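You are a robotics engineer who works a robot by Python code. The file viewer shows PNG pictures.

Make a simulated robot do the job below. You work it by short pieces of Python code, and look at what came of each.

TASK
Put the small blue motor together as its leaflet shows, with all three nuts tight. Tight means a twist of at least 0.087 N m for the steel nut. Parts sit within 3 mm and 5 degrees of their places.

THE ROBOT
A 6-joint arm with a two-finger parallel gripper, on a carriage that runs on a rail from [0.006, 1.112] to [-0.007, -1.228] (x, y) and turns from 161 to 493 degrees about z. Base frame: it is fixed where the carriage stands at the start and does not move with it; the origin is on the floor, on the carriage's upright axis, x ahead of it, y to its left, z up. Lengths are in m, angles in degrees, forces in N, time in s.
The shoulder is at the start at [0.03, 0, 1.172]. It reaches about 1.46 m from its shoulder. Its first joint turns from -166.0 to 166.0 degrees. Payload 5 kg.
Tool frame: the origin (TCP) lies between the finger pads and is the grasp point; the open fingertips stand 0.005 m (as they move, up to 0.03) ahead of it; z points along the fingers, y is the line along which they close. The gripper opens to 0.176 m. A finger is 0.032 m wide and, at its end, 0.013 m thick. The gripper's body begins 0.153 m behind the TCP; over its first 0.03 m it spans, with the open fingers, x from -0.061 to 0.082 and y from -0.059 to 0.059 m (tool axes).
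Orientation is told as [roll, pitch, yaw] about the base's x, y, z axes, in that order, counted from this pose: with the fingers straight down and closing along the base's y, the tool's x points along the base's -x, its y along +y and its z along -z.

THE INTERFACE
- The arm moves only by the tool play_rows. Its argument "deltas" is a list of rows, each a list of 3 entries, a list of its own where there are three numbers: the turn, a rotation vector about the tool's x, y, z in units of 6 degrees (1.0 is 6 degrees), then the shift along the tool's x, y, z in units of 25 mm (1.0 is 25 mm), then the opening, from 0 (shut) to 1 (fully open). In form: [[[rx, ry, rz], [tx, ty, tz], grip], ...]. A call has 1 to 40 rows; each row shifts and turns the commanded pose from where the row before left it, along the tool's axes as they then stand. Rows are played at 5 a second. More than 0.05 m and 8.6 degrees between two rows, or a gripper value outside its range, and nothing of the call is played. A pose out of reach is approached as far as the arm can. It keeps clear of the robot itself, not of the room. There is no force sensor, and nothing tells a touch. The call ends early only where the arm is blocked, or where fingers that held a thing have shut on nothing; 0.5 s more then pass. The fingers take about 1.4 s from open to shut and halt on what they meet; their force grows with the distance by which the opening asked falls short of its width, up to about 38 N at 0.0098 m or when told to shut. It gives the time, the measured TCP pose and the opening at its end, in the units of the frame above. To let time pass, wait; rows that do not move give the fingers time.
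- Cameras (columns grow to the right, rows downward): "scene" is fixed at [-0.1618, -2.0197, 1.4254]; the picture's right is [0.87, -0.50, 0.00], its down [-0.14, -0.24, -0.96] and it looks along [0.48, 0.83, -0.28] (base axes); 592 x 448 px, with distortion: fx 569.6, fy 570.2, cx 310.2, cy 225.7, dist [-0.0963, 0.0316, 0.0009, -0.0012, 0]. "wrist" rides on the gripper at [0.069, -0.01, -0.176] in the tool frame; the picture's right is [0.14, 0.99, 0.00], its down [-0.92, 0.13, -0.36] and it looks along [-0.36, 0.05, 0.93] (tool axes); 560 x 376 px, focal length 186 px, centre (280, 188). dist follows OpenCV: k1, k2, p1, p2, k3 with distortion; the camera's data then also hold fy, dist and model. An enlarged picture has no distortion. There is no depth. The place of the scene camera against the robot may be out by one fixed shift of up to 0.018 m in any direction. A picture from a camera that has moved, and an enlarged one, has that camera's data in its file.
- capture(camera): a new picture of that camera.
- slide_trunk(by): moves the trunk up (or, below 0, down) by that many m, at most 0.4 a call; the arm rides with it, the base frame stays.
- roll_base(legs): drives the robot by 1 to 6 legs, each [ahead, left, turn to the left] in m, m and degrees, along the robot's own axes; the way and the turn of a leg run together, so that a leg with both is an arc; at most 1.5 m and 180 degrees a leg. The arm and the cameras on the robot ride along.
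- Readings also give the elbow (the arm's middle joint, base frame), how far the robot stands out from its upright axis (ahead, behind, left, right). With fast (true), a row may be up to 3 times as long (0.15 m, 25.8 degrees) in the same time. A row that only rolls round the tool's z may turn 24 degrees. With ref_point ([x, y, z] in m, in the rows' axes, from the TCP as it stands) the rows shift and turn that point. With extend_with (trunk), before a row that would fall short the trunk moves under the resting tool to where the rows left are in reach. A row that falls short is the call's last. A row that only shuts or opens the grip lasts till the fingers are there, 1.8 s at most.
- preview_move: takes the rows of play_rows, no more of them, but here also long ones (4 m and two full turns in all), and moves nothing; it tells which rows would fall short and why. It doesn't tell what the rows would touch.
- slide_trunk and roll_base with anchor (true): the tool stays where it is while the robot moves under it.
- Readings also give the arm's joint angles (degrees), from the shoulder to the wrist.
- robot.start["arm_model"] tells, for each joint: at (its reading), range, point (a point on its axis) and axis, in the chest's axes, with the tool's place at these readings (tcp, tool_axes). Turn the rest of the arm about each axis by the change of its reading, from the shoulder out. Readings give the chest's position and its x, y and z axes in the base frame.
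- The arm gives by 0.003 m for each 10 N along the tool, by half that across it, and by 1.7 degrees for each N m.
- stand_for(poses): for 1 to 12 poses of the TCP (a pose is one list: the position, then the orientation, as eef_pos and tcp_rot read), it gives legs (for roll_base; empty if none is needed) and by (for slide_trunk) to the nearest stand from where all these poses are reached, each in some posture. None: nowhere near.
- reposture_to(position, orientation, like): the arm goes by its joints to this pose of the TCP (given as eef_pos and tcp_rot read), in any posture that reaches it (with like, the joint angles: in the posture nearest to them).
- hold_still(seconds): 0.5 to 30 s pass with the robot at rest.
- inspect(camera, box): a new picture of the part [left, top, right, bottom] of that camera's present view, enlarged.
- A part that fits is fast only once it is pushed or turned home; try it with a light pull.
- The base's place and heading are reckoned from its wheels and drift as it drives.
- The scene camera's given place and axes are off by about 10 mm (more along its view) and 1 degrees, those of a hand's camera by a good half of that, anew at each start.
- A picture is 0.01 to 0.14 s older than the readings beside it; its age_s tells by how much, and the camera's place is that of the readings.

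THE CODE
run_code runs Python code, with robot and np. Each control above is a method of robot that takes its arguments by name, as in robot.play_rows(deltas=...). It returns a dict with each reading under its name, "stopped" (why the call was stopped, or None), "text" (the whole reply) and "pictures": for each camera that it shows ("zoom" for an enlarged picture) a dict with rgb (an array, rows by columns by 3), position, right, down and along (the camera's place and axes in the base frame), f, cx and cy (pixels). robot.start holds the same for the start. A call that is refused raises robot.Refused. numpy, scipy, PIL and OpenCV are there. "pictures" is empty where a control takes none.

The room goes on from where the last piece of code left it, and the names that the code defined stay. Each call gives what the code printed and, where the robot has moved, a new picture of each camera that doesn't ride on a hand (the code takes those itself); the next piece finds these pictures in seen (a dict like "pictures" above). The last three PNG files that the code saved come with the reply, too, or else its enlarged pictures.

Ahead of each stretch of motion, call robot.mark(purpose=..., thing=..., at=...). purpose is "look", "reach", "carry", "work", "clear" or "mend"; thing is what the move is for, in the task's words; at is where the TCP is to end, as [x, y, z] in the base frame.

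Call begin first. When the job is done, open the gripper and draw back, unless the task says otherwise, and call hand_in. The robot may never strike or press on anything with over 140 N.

Request:
begin()

```text
The code runs in /workdir/runs/start0.
t: 0.0
eef_pos: [0.3269, -0.5711, 1.1422]
tcp_rot: [0.1, 0.0, 0.0]
finger_gap: 0.176
joint angles: [62.5, 20.5, 0.0, 112.7, 0.0, 46.8, -62.5]
elbow: [0.1526, -0.2393, 1.7629]
trunk travel left (down, up): [-0.139, 0.211]
robot x, y, heading: [0.001, 0.0023, 0.1]
stands out: [0.393, 0.247, 1.343, 1.459]
chest position: [-0.0002, -0.0001, 1.1715]
chest axes: [[1.0, 0.0, 0.0], [0.0, 1.0, 0.0], [0.0, 0.0, 1.0]]
at 0 s; pictures: scene
```

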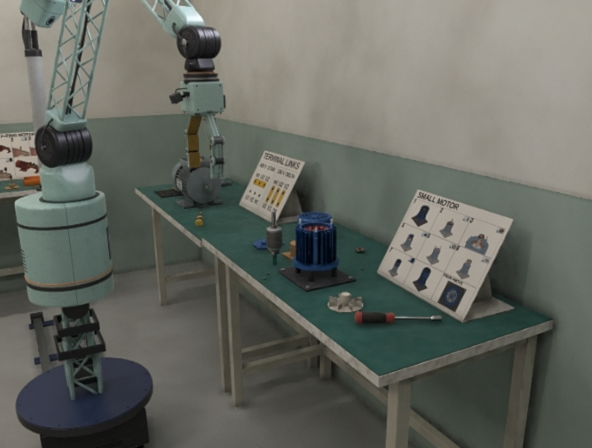

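```python
print(robot.start.keys())
print(robot.start['text'])
print(robot.start['arm_model'])
from PIL import Image
def save(p,name,scale=1):
    im=Image.fromarray(np.asarray(p['rgb']).astype(np.uint8))
    if scale!=1: im=im.resize((int(im.width*scale),int(im.height*scale)),Image.LANCZOS)
    im.save(name)
r=robot.inspect(camera='scene',box=[370,180,520,330]); save(r['pictures']['zoom'],'a.png')
print({k:v for k,v in r['pictures']['zoom'].items() if k!='rgb'}, r['pictures']['zoom']['rgb'].shape)
r=robot.inspect(camera='scene',box=[235,190,385,320]); save(r['pictures']['zoom'],'b.png')
r=robot.capture(camera='wrist'); save(r['pictures']['wrist'],'c.png',2)
print({k:v for k,v in r['pictures']['wrist'].items() if k!='rgb'})
```

```text
dict_keys(['stopped', 'text', 't', 'eef_pos', 'tcp_rot', 'finger_gap', 'joint angles', 'elbow', 'trunk travel left (down, up)', 'robot x, y, heading', 'stands out', 'chest position', 'chest axes', 'pictures', 'arm_model'])
t: 0.0
eef_pos: [0.3269, -0.5711, 1.1422]
tcp_rot: [0.1, 0.0, 0.0]
finger_gap: 0.176
joint angles: [62.5, 20.5, 0.0, 112.7, 0.0, 46.8, -62.5]
elbow: [0.1526, -0.2393, 1.7629]
trunk travel left (down, up): [-0.139, 0.211]
robot x, y, heading: [0.001, 0.0023, 0.1]
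stands out: [0.393, 0.247, 1.343, 1.459]
chest position: [-0.0002, -0.0001, 1.1715]
chest axes: [[1.0, 0.0, 0.0], [0.0, 1.0, 0.0], [0.0, 0.0, 1.0]]
{'at': [62.48, 20.5, 0.0, 112.73, -0.01, 46.77, -62.48], 'range': [[-164.0, 164.0], [-84.0, 118.0], [0.0, 0.0], [2.0, 147.0], [-164.0, 164.0], [-115.0, 115.0], [-172.0, 172.0]], 'point': [[0.03, 0.0, -0.178], [0.03, 0.0, 0.0], [0.0615, -0.0605, 0.1825], [0.1546, -0.2391, 0.5927], [0.2195, -0.3637, 0.5224], [0.3272, -0.5704, 0.3033], [0.3272, -0.5704, 0.2333]], 'axis': [[0.0, 0.0, -1.0], [0.8869, 0.462, 0.0], [0.0, 0.0, 0.0], [0.8869, 0.462, 0.0], [0.3366, -0.6461, -0.685], [0.8868, 0.4621, -0.0001], [-0.0001, -0.0001, -1.0]], 'slides': [False, False, False, False, False, False, False], 'tcp': [0.3272, -0.5705, -0.0297], 'tool_axes': [[-1.0, 0.0, 0.0001], [0.0, 1.0, -0.0001], [-0.0001, -0.0001, -1.0]]}
{'position': array([-0.1618, -2.0197,  1.4254]), 'right': array([ 0.8666, -0.499 ,  0.    ]), 'down': array([-0.1372, -0.2383, -0.9615]), 'along': array([ 0.4797,  0.8332, -0.275 ]), 'f': 1685.1, 'cx': -108.4, 'cy': 137.3, 'age_s': 0.107} (450, 592, 3)
{'position': array([ 0.2594, -0.5805,  1.3177]), 'right': array([-1.375e-01,  9.905e-01,  7.000e-04]), 'down': array([0.9237, 0.1279, 0.361 ]), 'along': array([ 0.3576,  0.0503, -0.9326]), 'f': 185.9, 'cx': 280.0, 'cy': 188.0, 'age_s': 0.027}
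at 0 s; pictures: a.png, b.png, c.png
```

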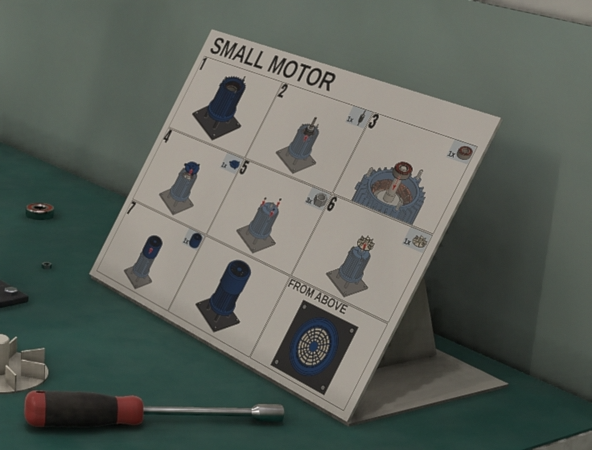

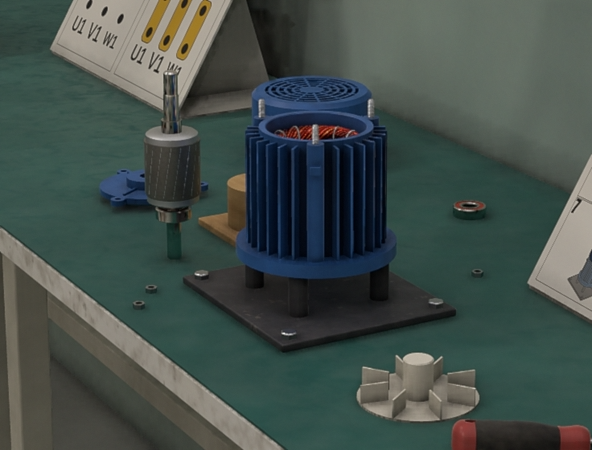

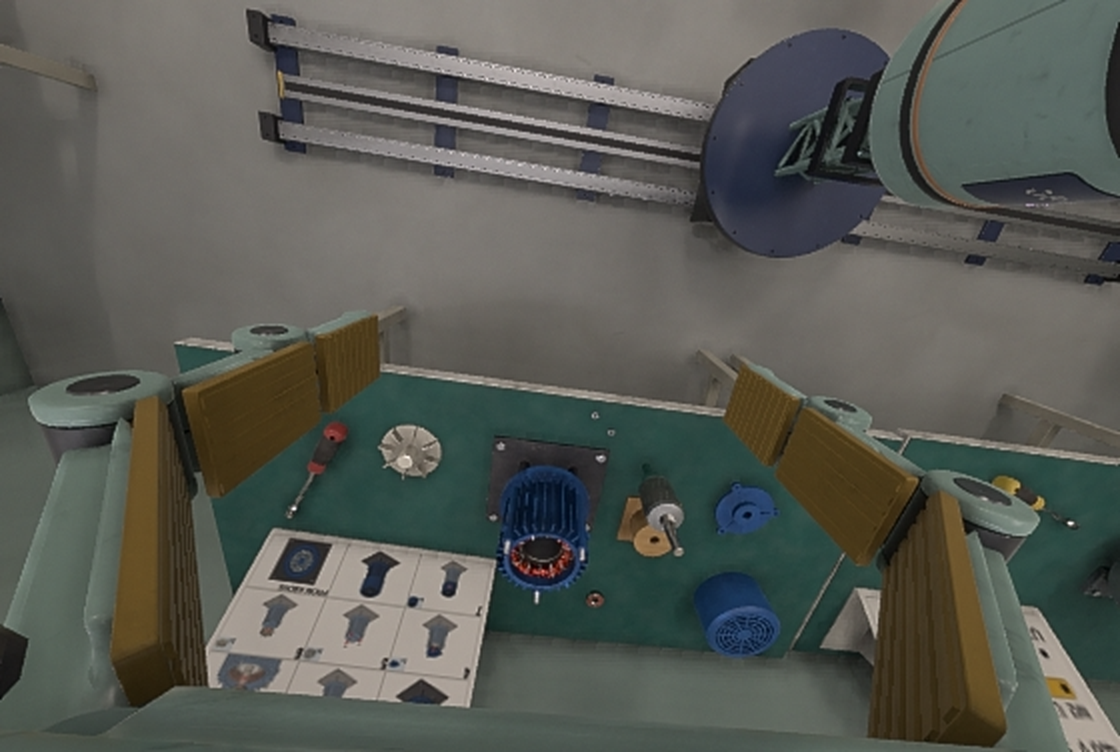

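```python
def zoom(cam,box,name,scale=1):
    r=robot.inspect(camera=cam,box=box); p=r['pictures']['zoom']; save(p,name,scale); return p
zoom('scene',[405,190,475,245],'a.png',2)
zoom('scene',[445,203,510,270],'b.png',2)
zoom('scene',[385,215,465,295],'c.png',2)
```

```text
at 0 s; pictures: a.png, b.png, c.png
```

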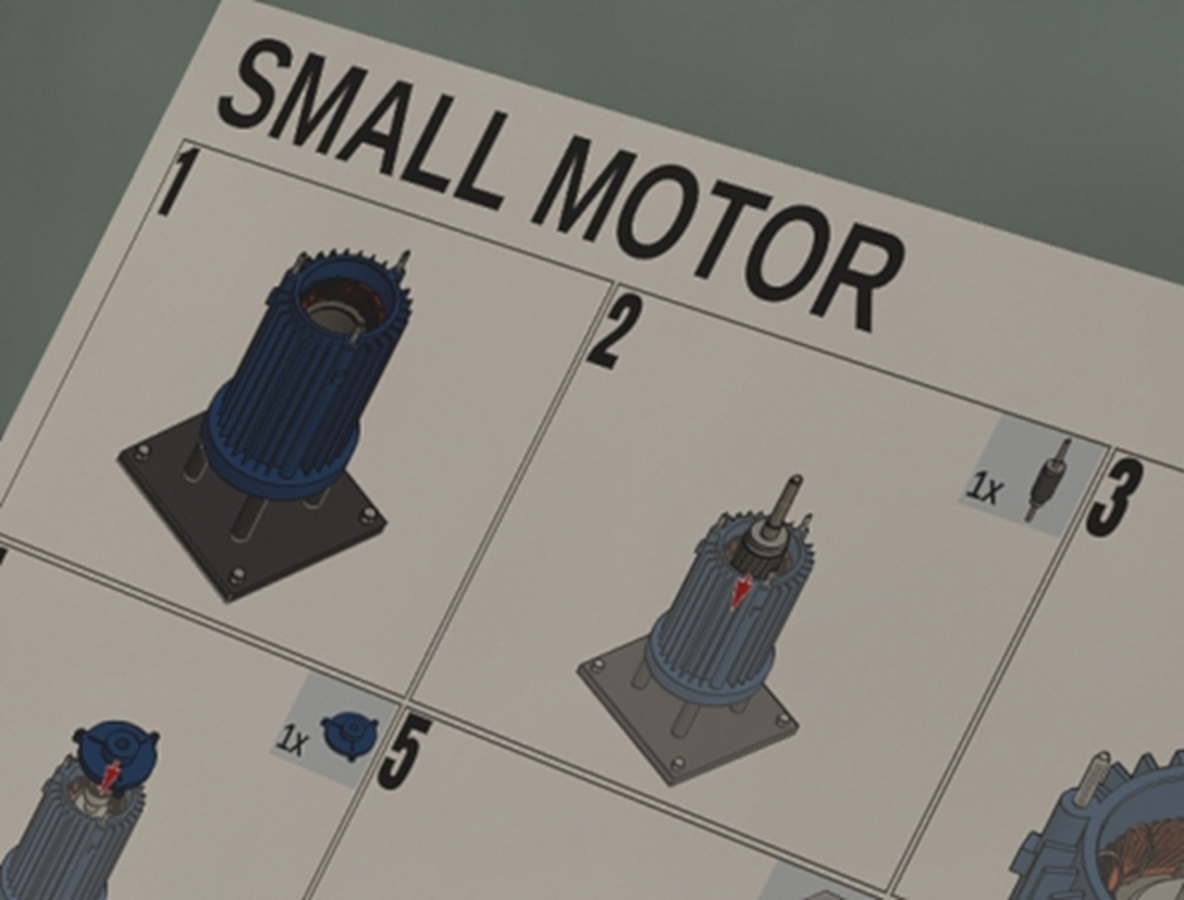

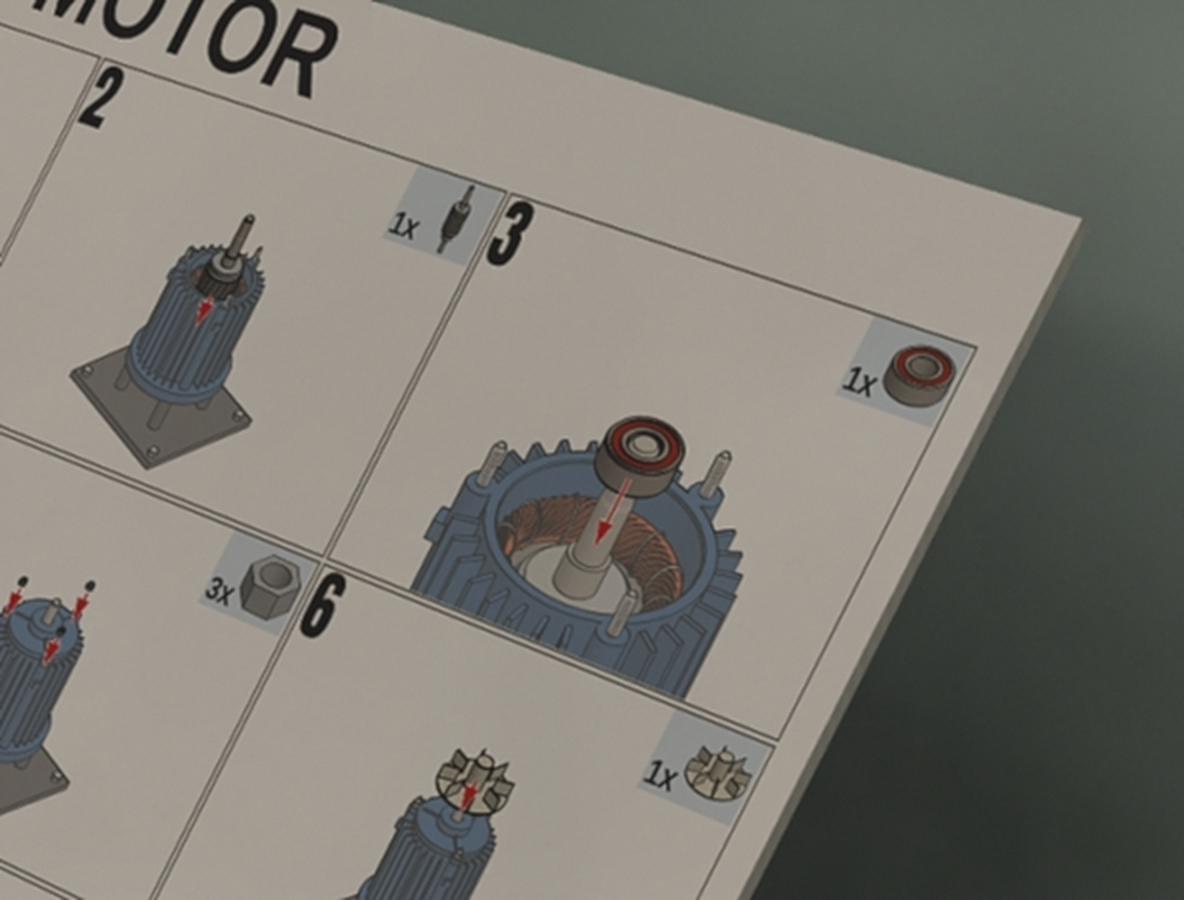

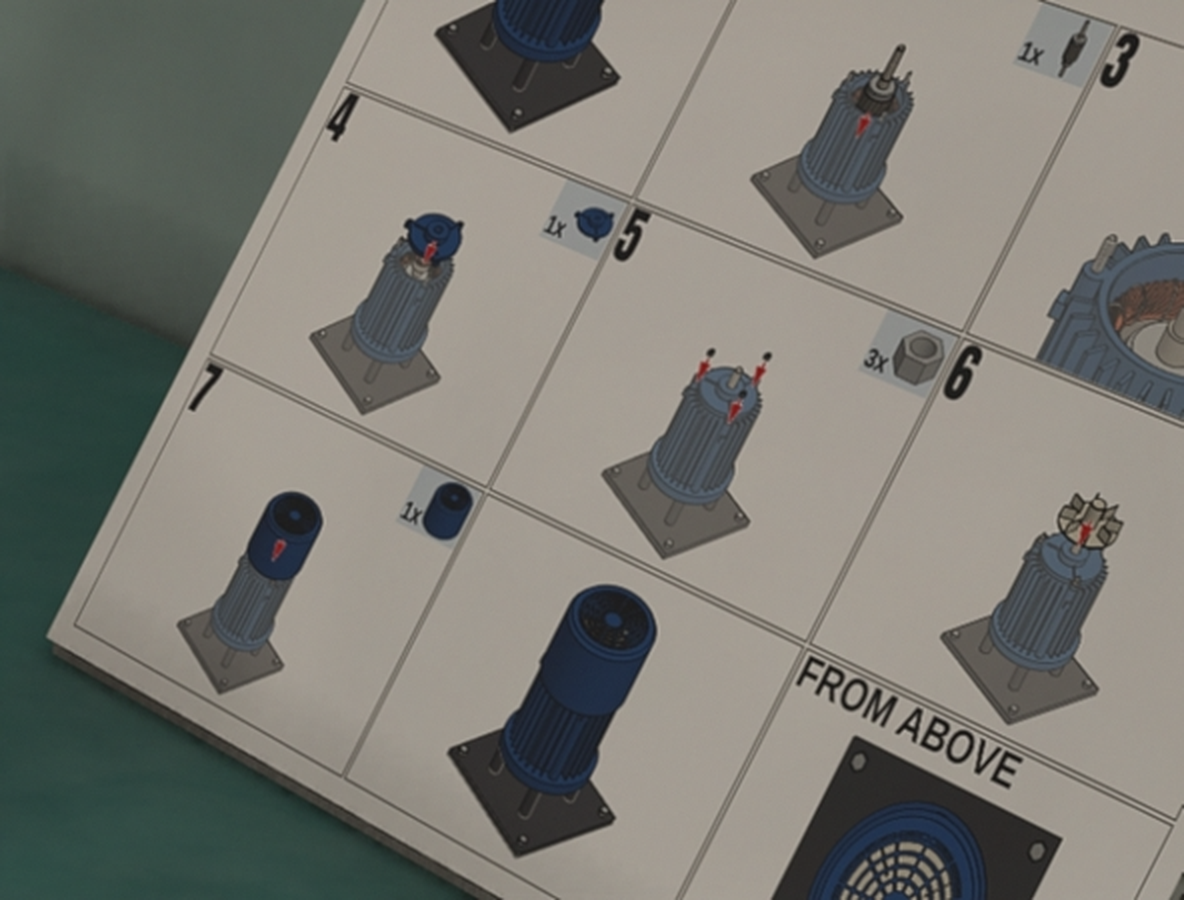

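```python
zoom('scene',[248,205,308,275],'a.png',2)
zoom('wrist',[295,220,400,335],'b.png',2)
zoom('wrist',[230,195,320,310],'c.png',2)
```

```text
at 0 s; pictures: a.png, b.png, c.png
```

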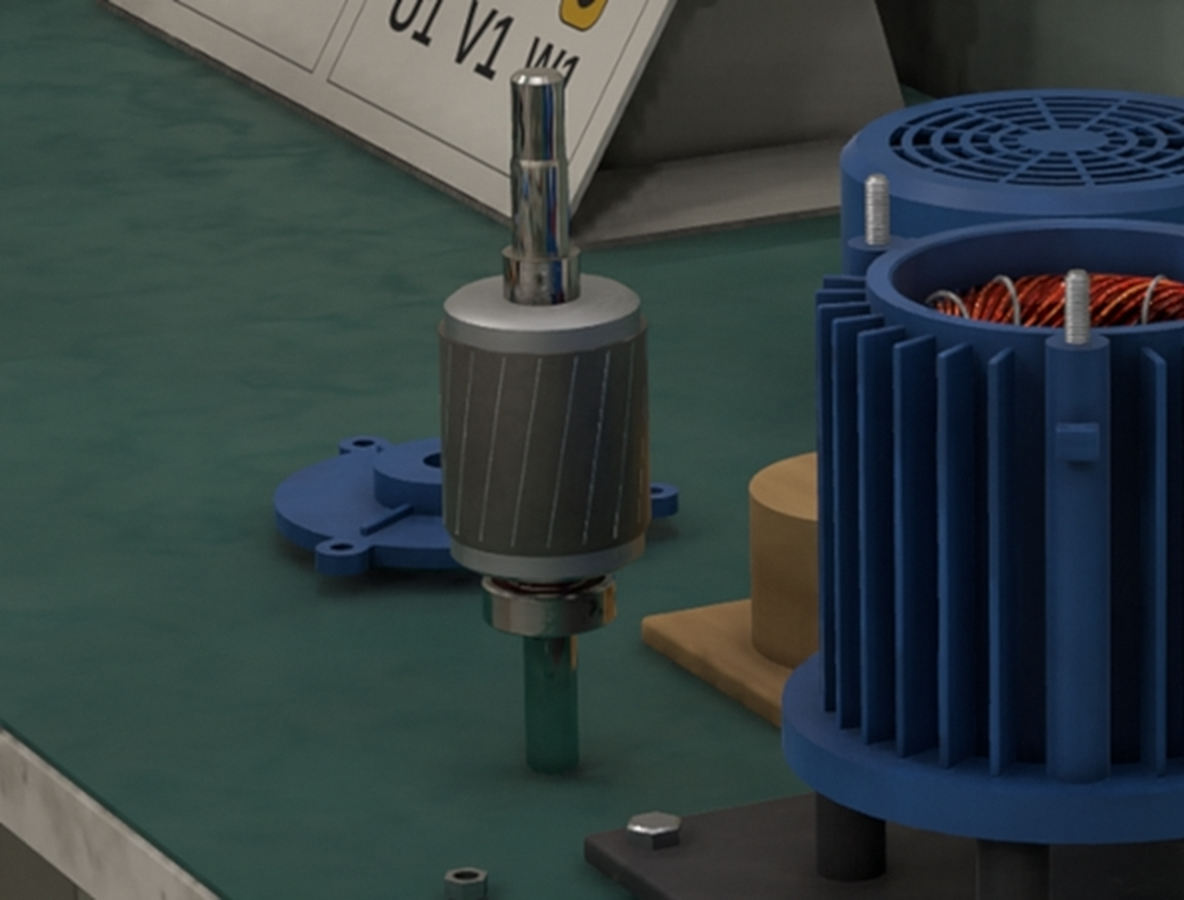

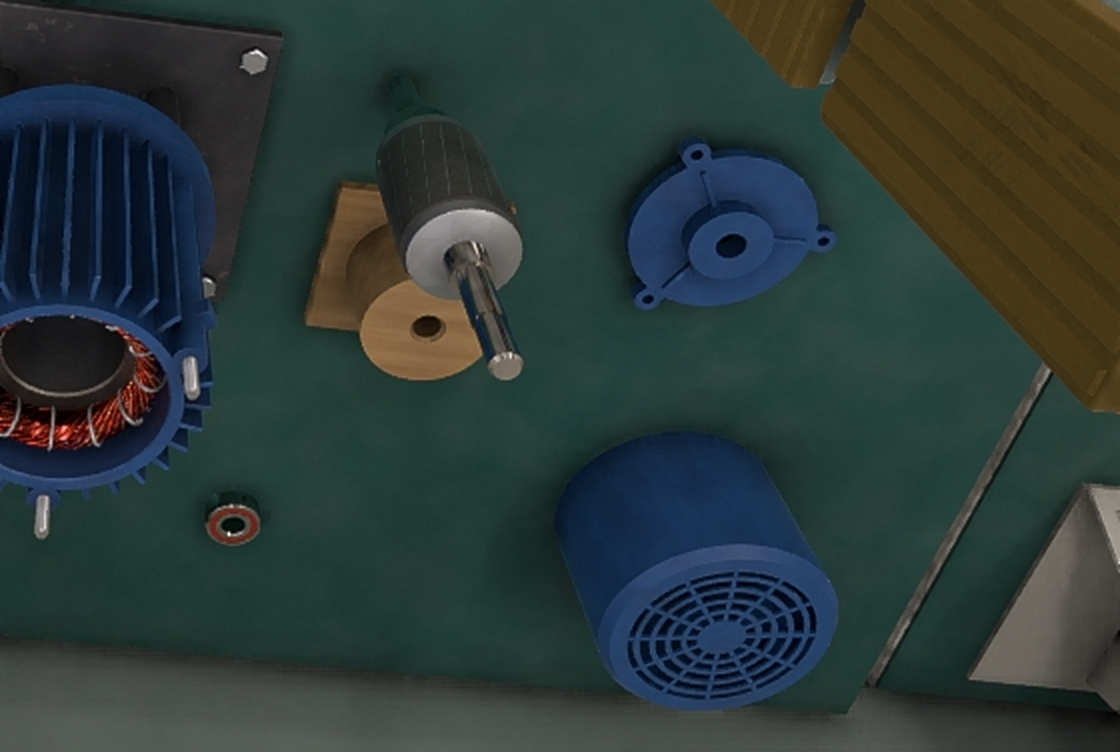

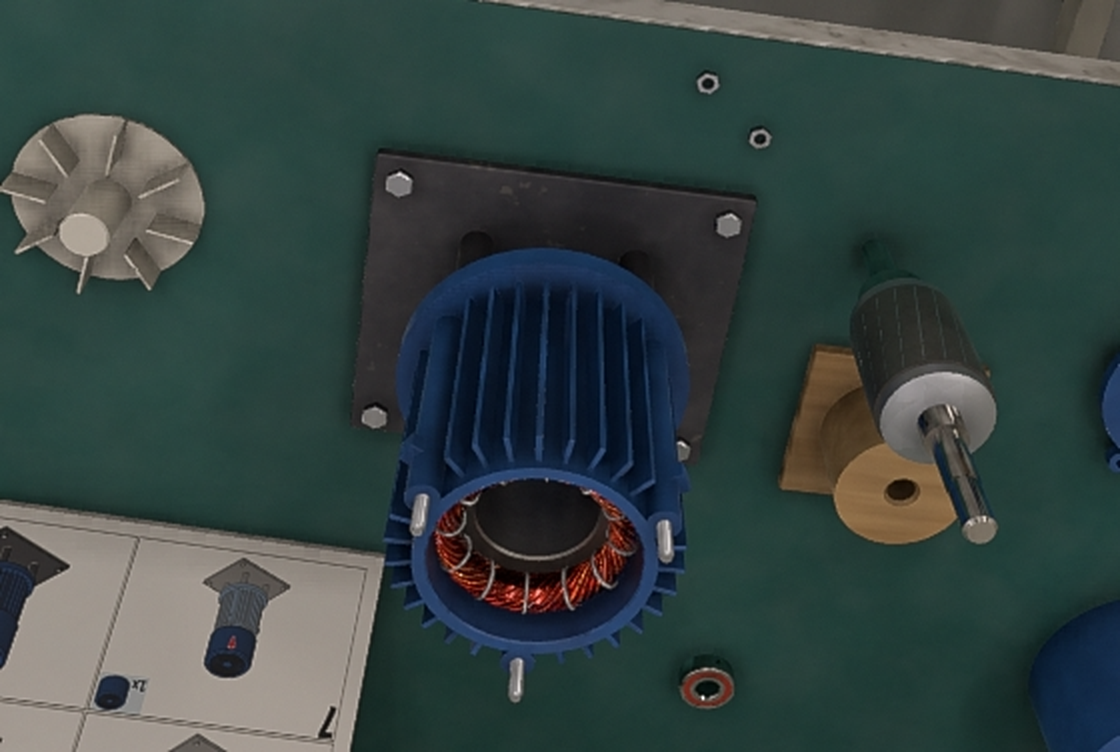

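```python
import cv2, pickle, os
from scipy.spatial.transform import Rotation as Rot
from scipy.optimize import least_squares
np.set_printoptions(precision=4,suppress=True,linewidth=160)
R0=np.diag([-1.,1.,-1.])
def Rof(rpy): return Rot.from_euler('xyz',rpy,degrees=True).as_matrix()@R0
def rpyof(R): return Rot.from_matrix(R@R0.T).as_euler('xyz',degrees=True)
P={}
def shot(name,cam,box=None,show=True,scale=2):
    if box is None:
        r=robot.capture(camera=cam); p=dict(r['pictures'][cam])
    else:
        r=robot.inspect(camera=cam,box=[float(b) for b in box]); p=dict(r['pictures']['zoom'])
    p['cam']=cam
    for k in ['eef_pos','tcp_rot','finger_gap','joint angles']:
        p[k]=r.get(k)
    P[name]=p
    if show: save(p,name+'.png',scale)
    return p
p=shot('s_fing','scene',[160,110,260,186])
print({k:v for k,v in p.items() if k!='rgb'})
p=shot('s_motor','scene',[270,205,375,297])
p=shot('s_tool','scene',[320,280,450,335])
```

```text
{'position': array([-0.1618, -2.0197,  1.4254]), 'right': array([ 0.8666, -0.499 ,  0.    ]), 'down': array([-0.1372, -0.2383, -0.9615]), 'along': array([ 0.4797,  0.8332, -0.275 ]), 'f': 3325.0, 'cx': 885.1, 'cy': 682.1, 'age_s': 0.107, 'cam': 'scene', 'eef_pos': None, 'tcp_rot': None, 'finger_gap': None, 'joint angles': None}
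at 0 s; pictures: s_fing.png, s_motor.png, s_tool.png
```

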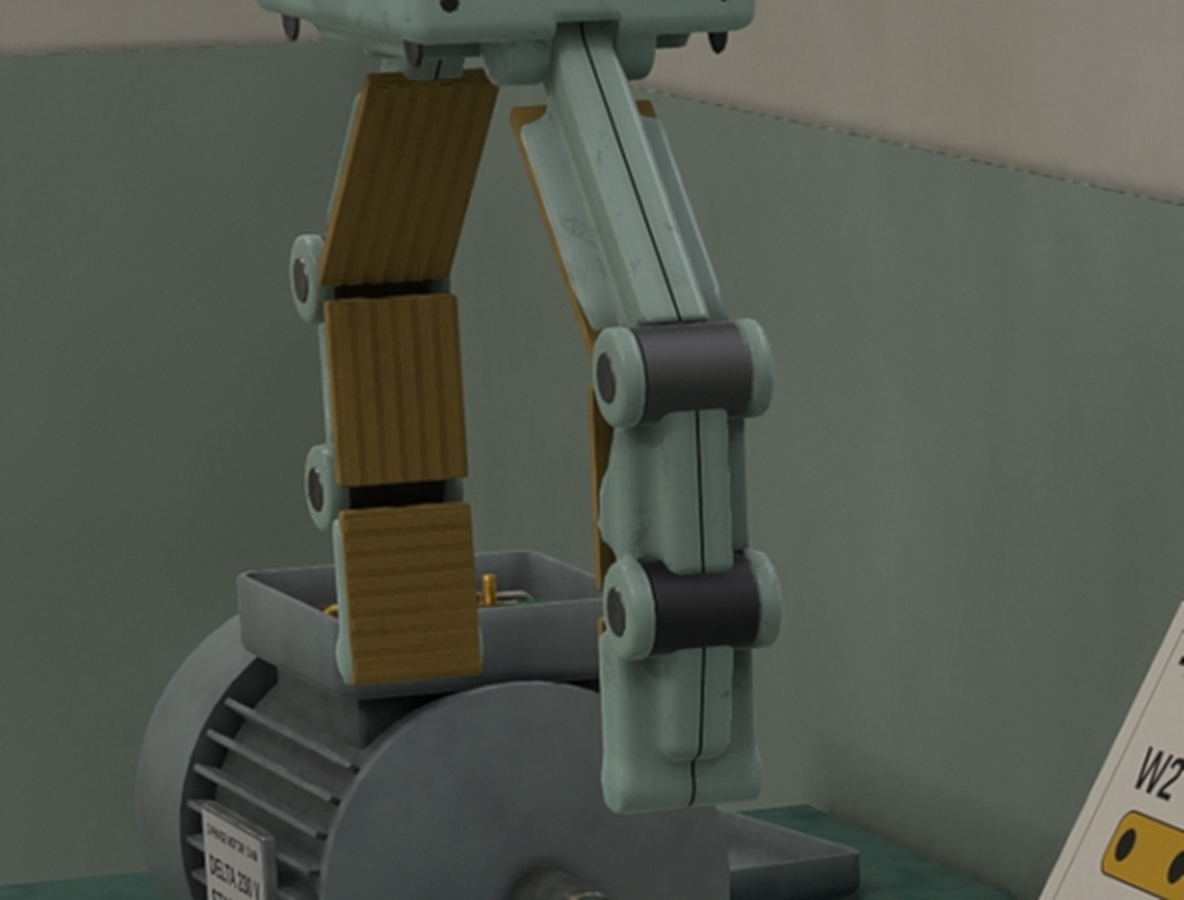

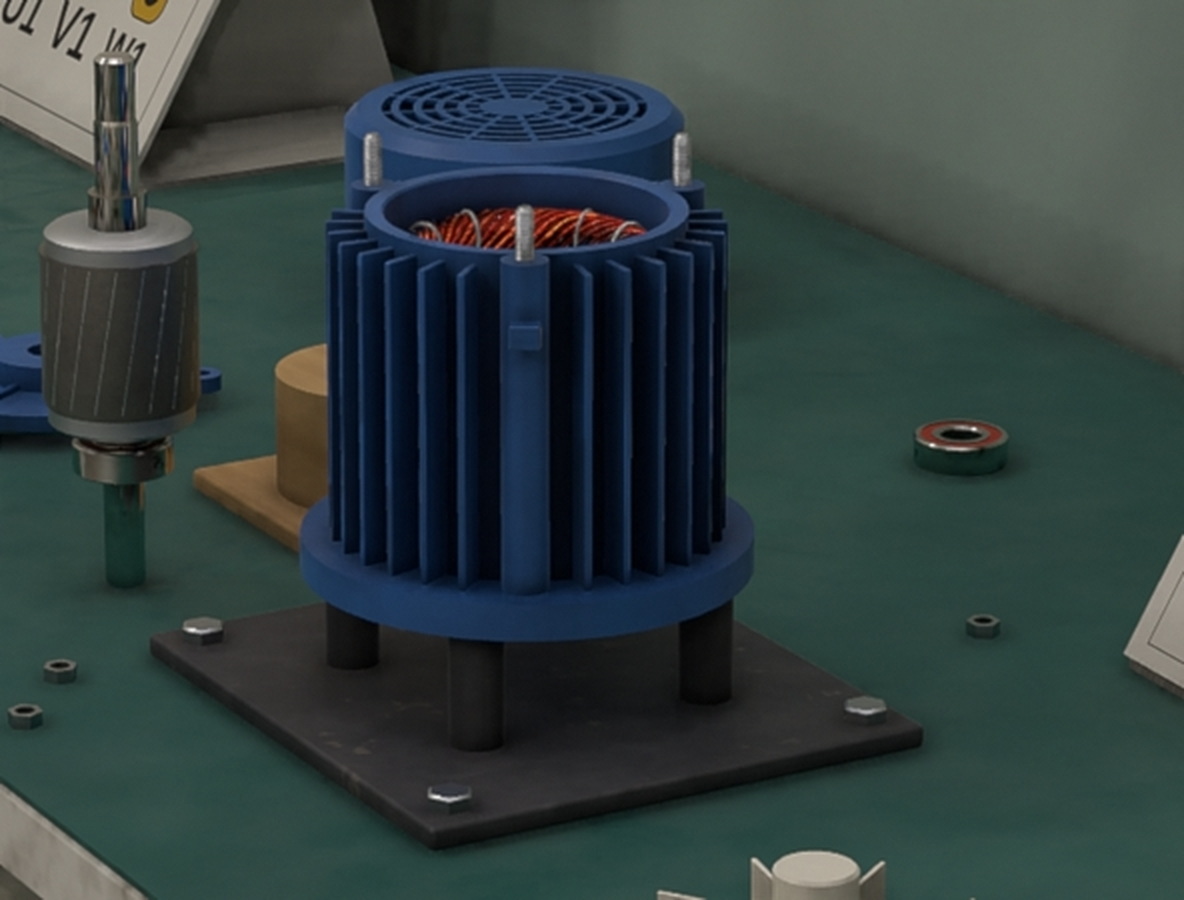

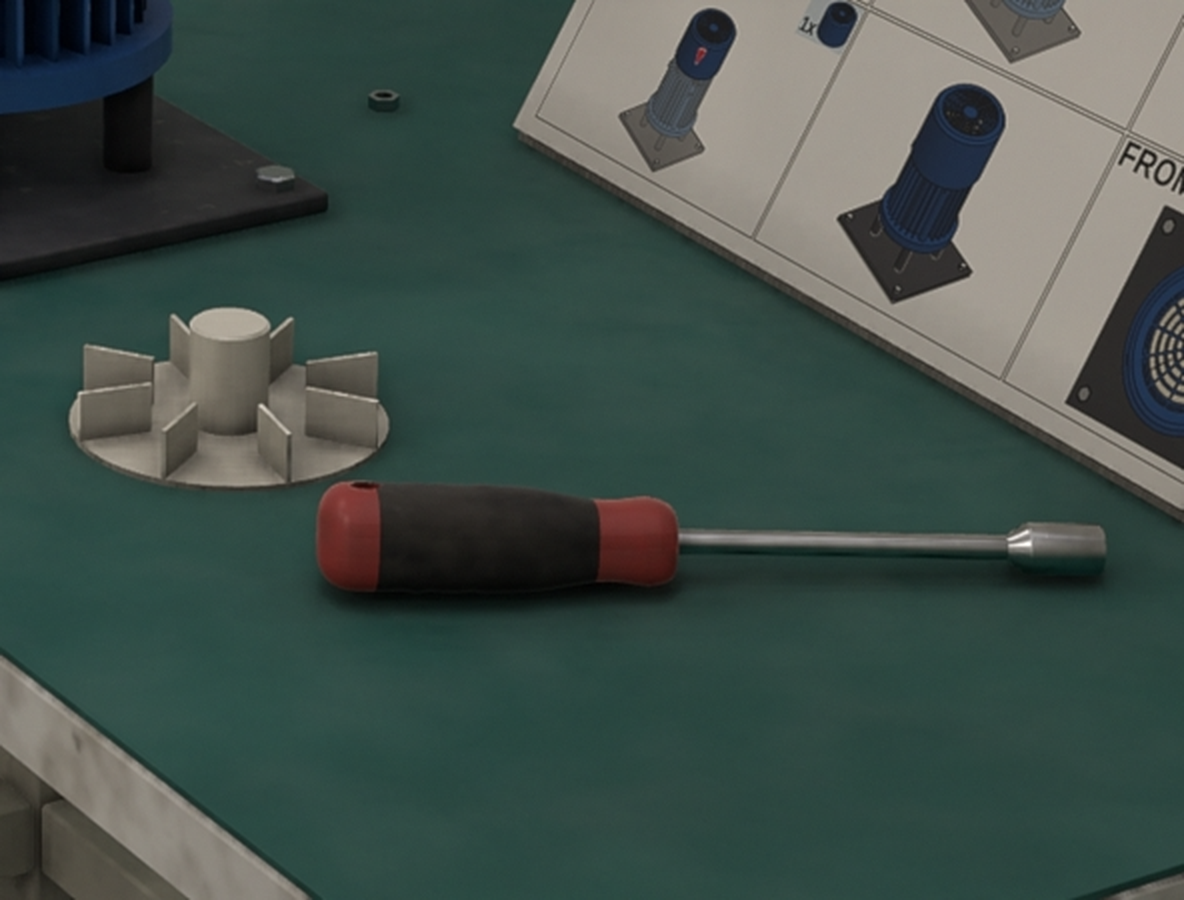

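```python
p=shot('w0_motor','wrist',[230,195,320,310])
p=shot('w0_parts','wrist',[295,220,400,335])
print({k:v for k,v in p.items() if k!='rgb'})
r=robot.capture(camera='wrist'); print(r.keys()); print(r['text'])
p=shot('w0_fan','wrist',[135,195,235,270])
```

```text
{'position': array([ 0.2594, -0.5805,  1.3177]), 'right': array([-0.1375,  0.9905,  0.0007]), 'down': array([0.9237, 0.1279, 0.361 ]), 'along': array([ 0.3576,  0.0503, -0.9326]), 'f': 607.7, 'cx': 59.3, 'cy': -104.6, 'age_s': 0.027, 'cam': 'wrist', 'eef_pos': None, 'tcp_rot': None, 'finger_gap': None, 'joint angles': None}
dict_keys(['stopped', 'text', 'taken', 'pictures'])
taken
at 0 s; pictures: w0_motor.png, w0_parts.png, w0_fan.png
```

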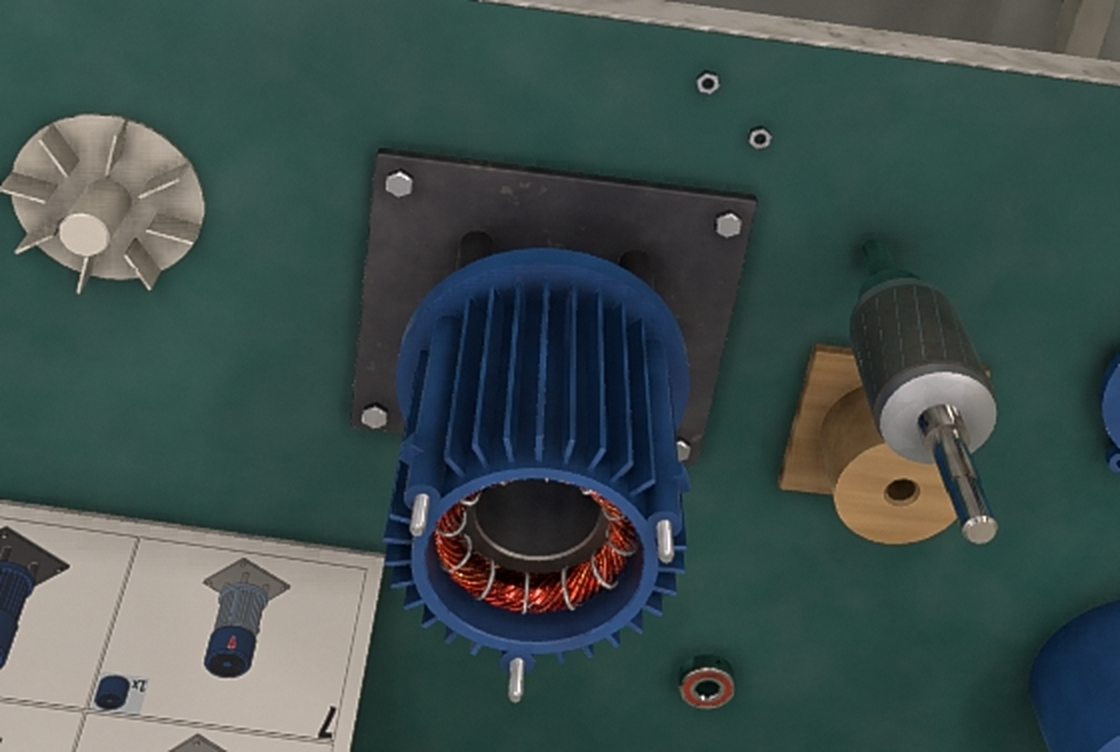

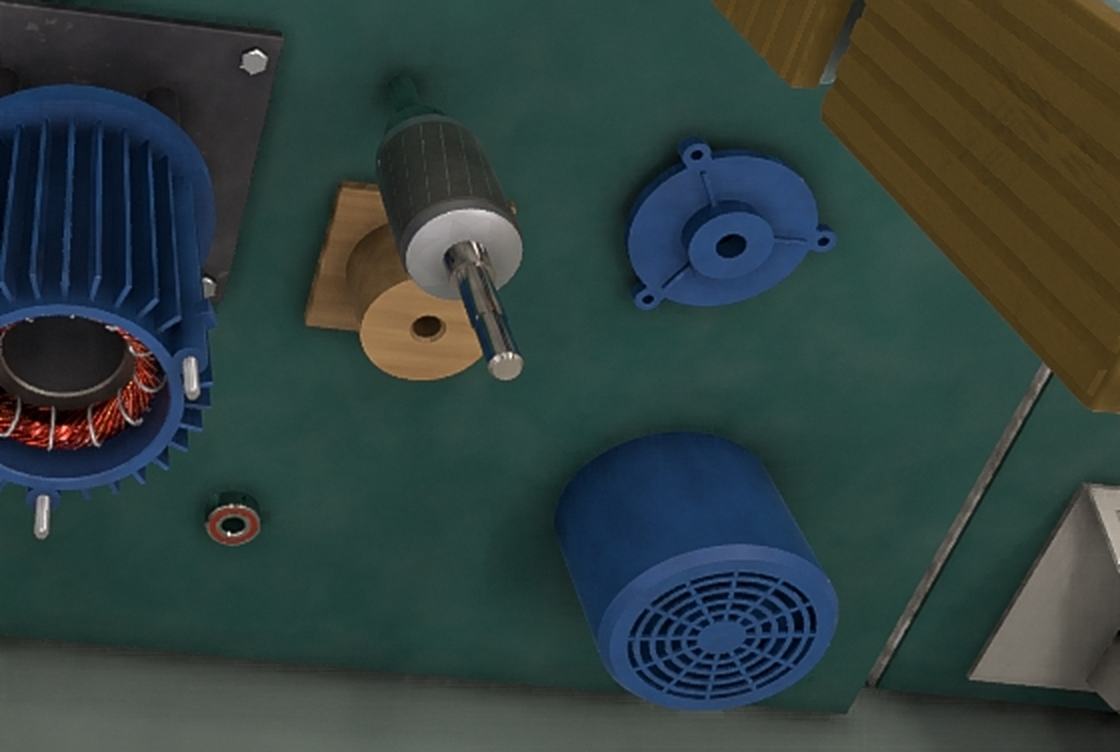

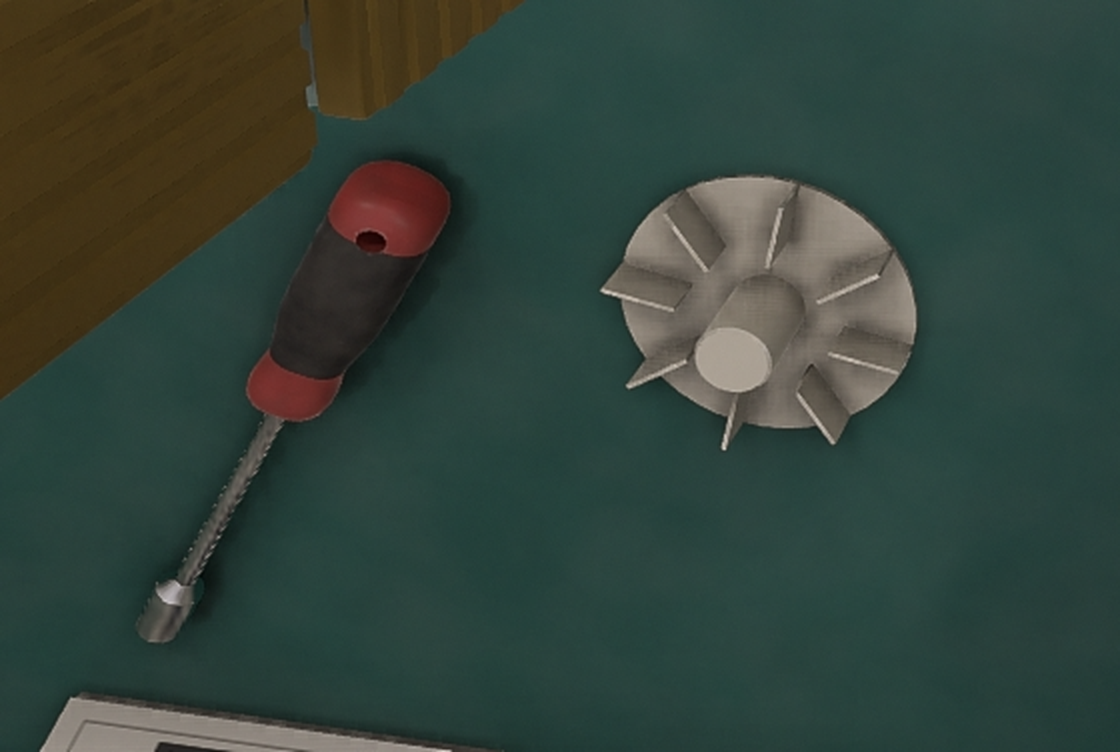

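```python
def camR(p):
    M=np.stack([p['right'],p['down'],p['along']],1).astype(float)
    U,_,Vt=np.linalg.svd(M); return U@Vt
def ray0(p,uv,s=2):
    d=np.array([(uv[0]/s-p['cx'])/p['f'],(uv[1]/s-p['cy'])/p['f'],1.0])
    d=camR(p)@d; return np.array(p['position'],float),d/np.linalg.norm(d)
def tri(rays):
    A=np.zeros((3,3));b=np.zeros(3)
    for o,d in rays:
        M=np.eye(3)-np.outer(d,d);A+=M;b+=M@o
    x=np.linalg.solve(A,b)
    return x,[round(float(np.linalg.norm(np.cross(x-o,d)))*1000,2) for o,d in rays]
OBS={
'rotor_top':[('s_motor',(115,58)),('w0_motor',(980,530))],
'nutA':[('s_motor',(59,665)),('w0_motor',(760,139))],
'nutB':[('s_motor',(25,711)),('w0_motor',(708,84))],
'bearing':[('s_motor',(961,434)),('w0_motor',(707,688))],
'bolt1':[('s_motor',(202,625)),('w0_motor',(728,225))],
'bolt2':[('s_motor',(449,792)),('w0_motor',(398,184))],
'bolt3':[('s_motor',(866,704)),('w0_motor',(373,418))],
'stud1':[('s_motor',(372,134)),('w0_motor',(667,556))],
'stud2':[('s_motor',(525,208)),('w0_motor',(417,529))],
'stud3':[('s_motor',(682,134)),('w0_motor',(515,696))],
'fan':[('s_tool',(230,323)),('w0_motor',(84,234))],
'cowl':[('s_motor',(514,106)),('w0_parts',(721,637))],
}
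for k,v in OBS.items():
    print(k,*tri([ray0(P[n],uv) for n,uv in v]))
```

```text
rotor_top [ 0.6397 -0.3706  0.9463] [9.97, 9.97]
nutA [ 0.572  -0.4529  0.7678] [11.22, 11.22]
nutB [ 0.5439 -0.4853  0.7682] [11.22, 11.22]
bearing [ 0.9681 -0.4099  0.7682] [9.28, 9.28]
bolt1 [ 0.6215 -0.4612  0.7747] [11.08, 11.08]
bolt2 [ 0.6178 -0.6358  0.777 ] [10.14, 10.14]
bolt3 [ 0.7725 -0.6371  0.7759] [9.12, 9.12]
stud1 [ 0.6724 -0.4941  0.9442] [9.22, 9.22]
stud2 [ 0.6695 -0.5979  0.9457] [8.68, 8.68]
stud3 [ 0.7594 -0.5469  0.945 ] [8.17, 8.17]
fan [ 0.6531 -0.7885  0.7999] [9.15, 9.15]
cowl [ 0.9426 -0.1245  0.831 ] [9.84, 9.84]
at 0 s; pictures: none, as the robot has not moved
```

```python
p=shot('w0_fl','wrist',[110,145,215,215])
p=shot('w0_fr','wrist',[340,170,445,240])
p=shot('w0_shield','wrist',[330,225,423,287])
p=shot('w0_full','wrist',None,show=False)
```

```text
at 0 s; pictures: w0_fl.png, w0_fr.png, w0_shield.png
```

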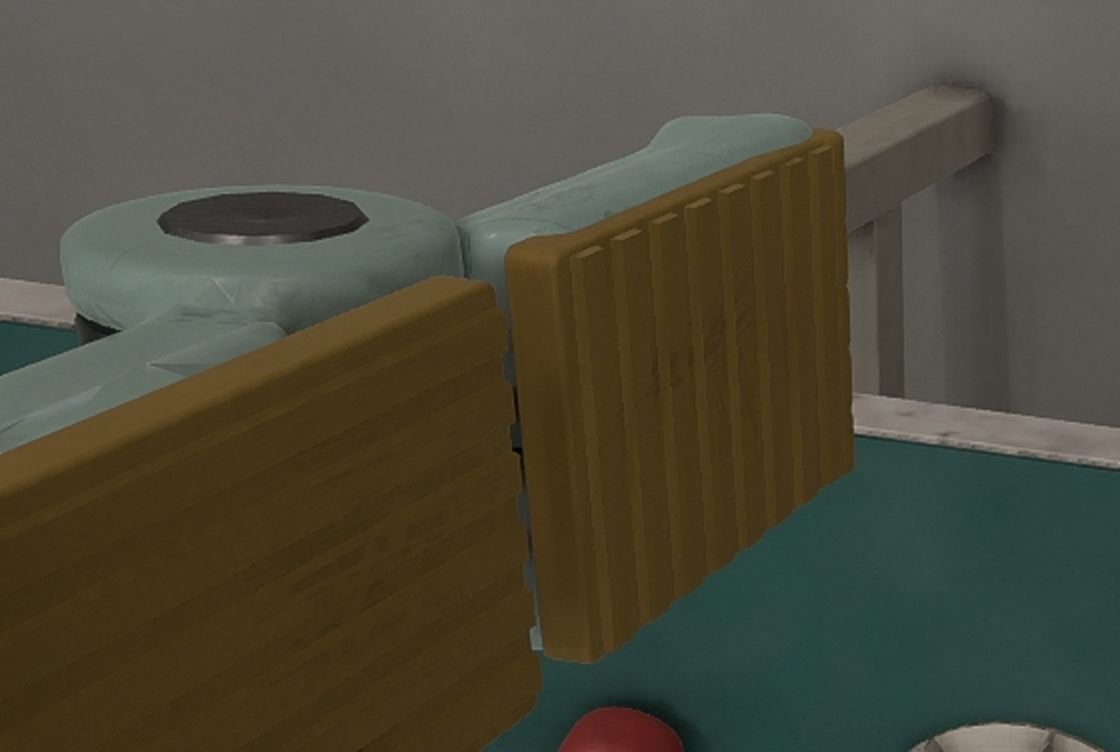

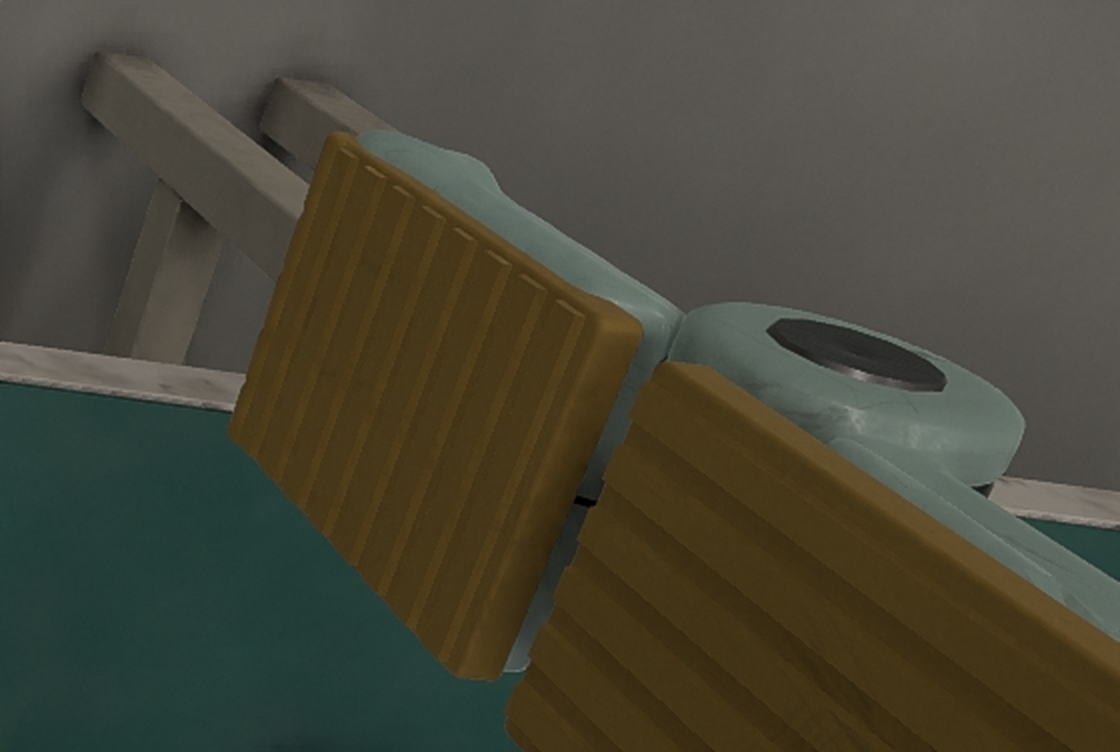

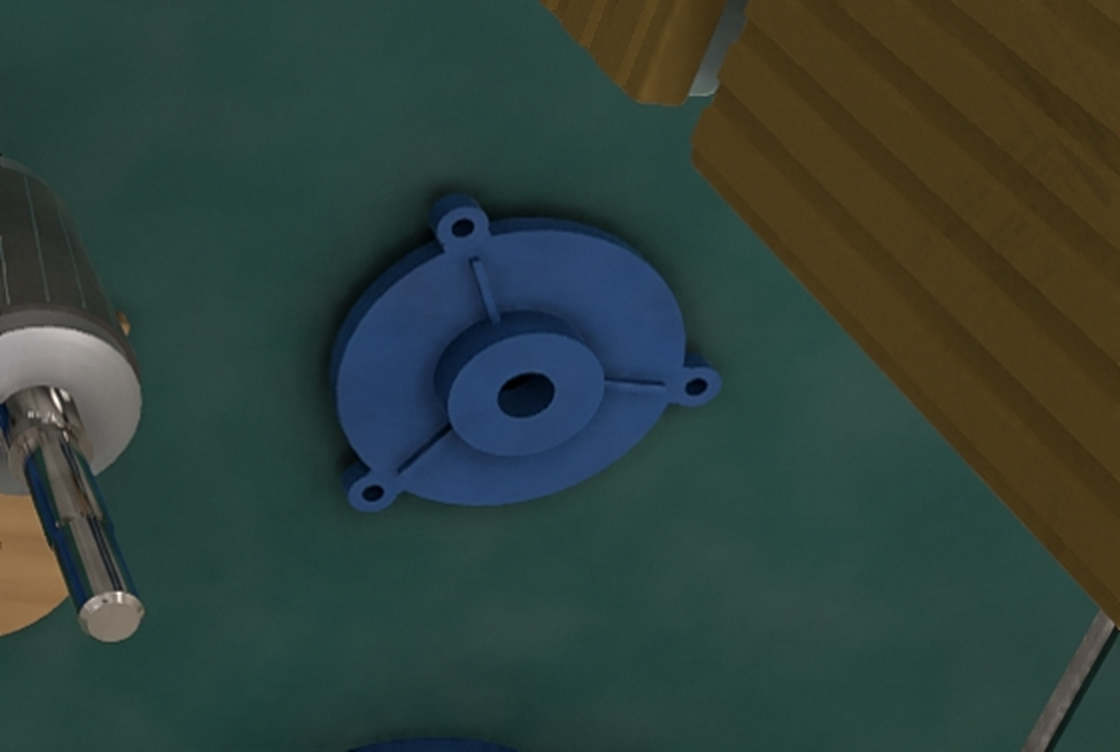

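```python
S=robot.start
Rt=Rof(S['tcp_rot']); pt=np.array(S['eef_pos'])
p=P['w0_fl']
print('nominal hand-eye', Rt.T@(p['position']-pt)); print(Rt.T@camR(p))
def toolray(p,uv):
    o,d=ray0(p,uv); return Rt.T@(o-pt),Rt.T@d
for n,uvs,y in [('w0_fl',[(843,133),(854,468),(560,245),(597,660)],-0.088),('w0_fr',[(330,135),(229,432),(597,305),(453,675)],0.088)]:
    for uv in uvs:
        o,d=toolray(P[n],uv); print(n,uv,o+d*(y-o[1])/d[1], o+d*(0.005-o[2])/d[2])
am=S['arm_model']
def fk(q,chest=np.array([0,0,1.1715])):
    T=np.eye(4)
    for i in range(7):
        ax=np.array(am['axis'][i]); 
        if np.linalg.norm(ax)<0.5: continue
        ax=ax/np.linalg.norm(ax); c=np.array(am['point'][i])
        R=Rot.from_rotvec(ax*np.radians(q[i]-am['at'][i])).as_matrix()
        M=np.eye(4);M[:3,:3]=R;M[:3,3]=c-R@c; T=T@M
    return T[:3,:3]@np.array(am['tcp'])+T[:3,3]+chest, T[:3,:3]@np.array(am['tool_axes']).T
print(S['eef_pos'],S['tcp_rot'],S['joint angles'],S['finger_gap'])
print(robot.preview_move(deltas=[[[0,0,0],[-12,8,0],0.5]]))
```

```text
nominal hand-eye [ 0.0675 -0.0091 -0.1755]
[[ 0.1375 -0.9237 -0.3575]
 [ 0.9905  0.1286  0.0487]
 [ 0.001  -0.3608  0.9326]]
w0_fl (843, 133) [ 0.0206 -0.088  -0.0044] [ 0.018  -0.0923  0.005 ]
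w0_fl (854, 468) [-0.0108 -0.088  -0.0048] [-0.0153 -0.0925  0.005 ]
w0_fl (560, 245) [ 0.0217 -0.088  -0.0459] [ 0.0036 -0.119   0.005 ]
w0_fl (597, 660) [-0.0097 -0.088  -0.0461] [-0.0402 -0.1191  0.005 ]
w0_fr (330, 135) [ 0.0194  0.088  -0.0024] [0.0173 0.0921 0.005 ]
w0_fr (229, 432) [-0.012   0.088  -0.0021] [-0.0152  0.092   0.005 ]
w0_fr (597, 305) [ 0.0209  0.088  -0.0439] [0.0036 0.1241 0.005 ]
w0_fr (453, 675) [-0.0109  0.088  -0.0443] [-0.0404  0.1245  0.005 ]
[0.3269, -0.5711, 1.1422] [0.1, 0.0, 0.0] [62.5, 20.5, 0.0, 112.7, 0.0, 46.8, -62.5] 0.176
{'stopped': None, 'text': 'every row is in reach', 'every row is in reach': '', 'pictures': {}}
at 0 s; pictures: scene
```

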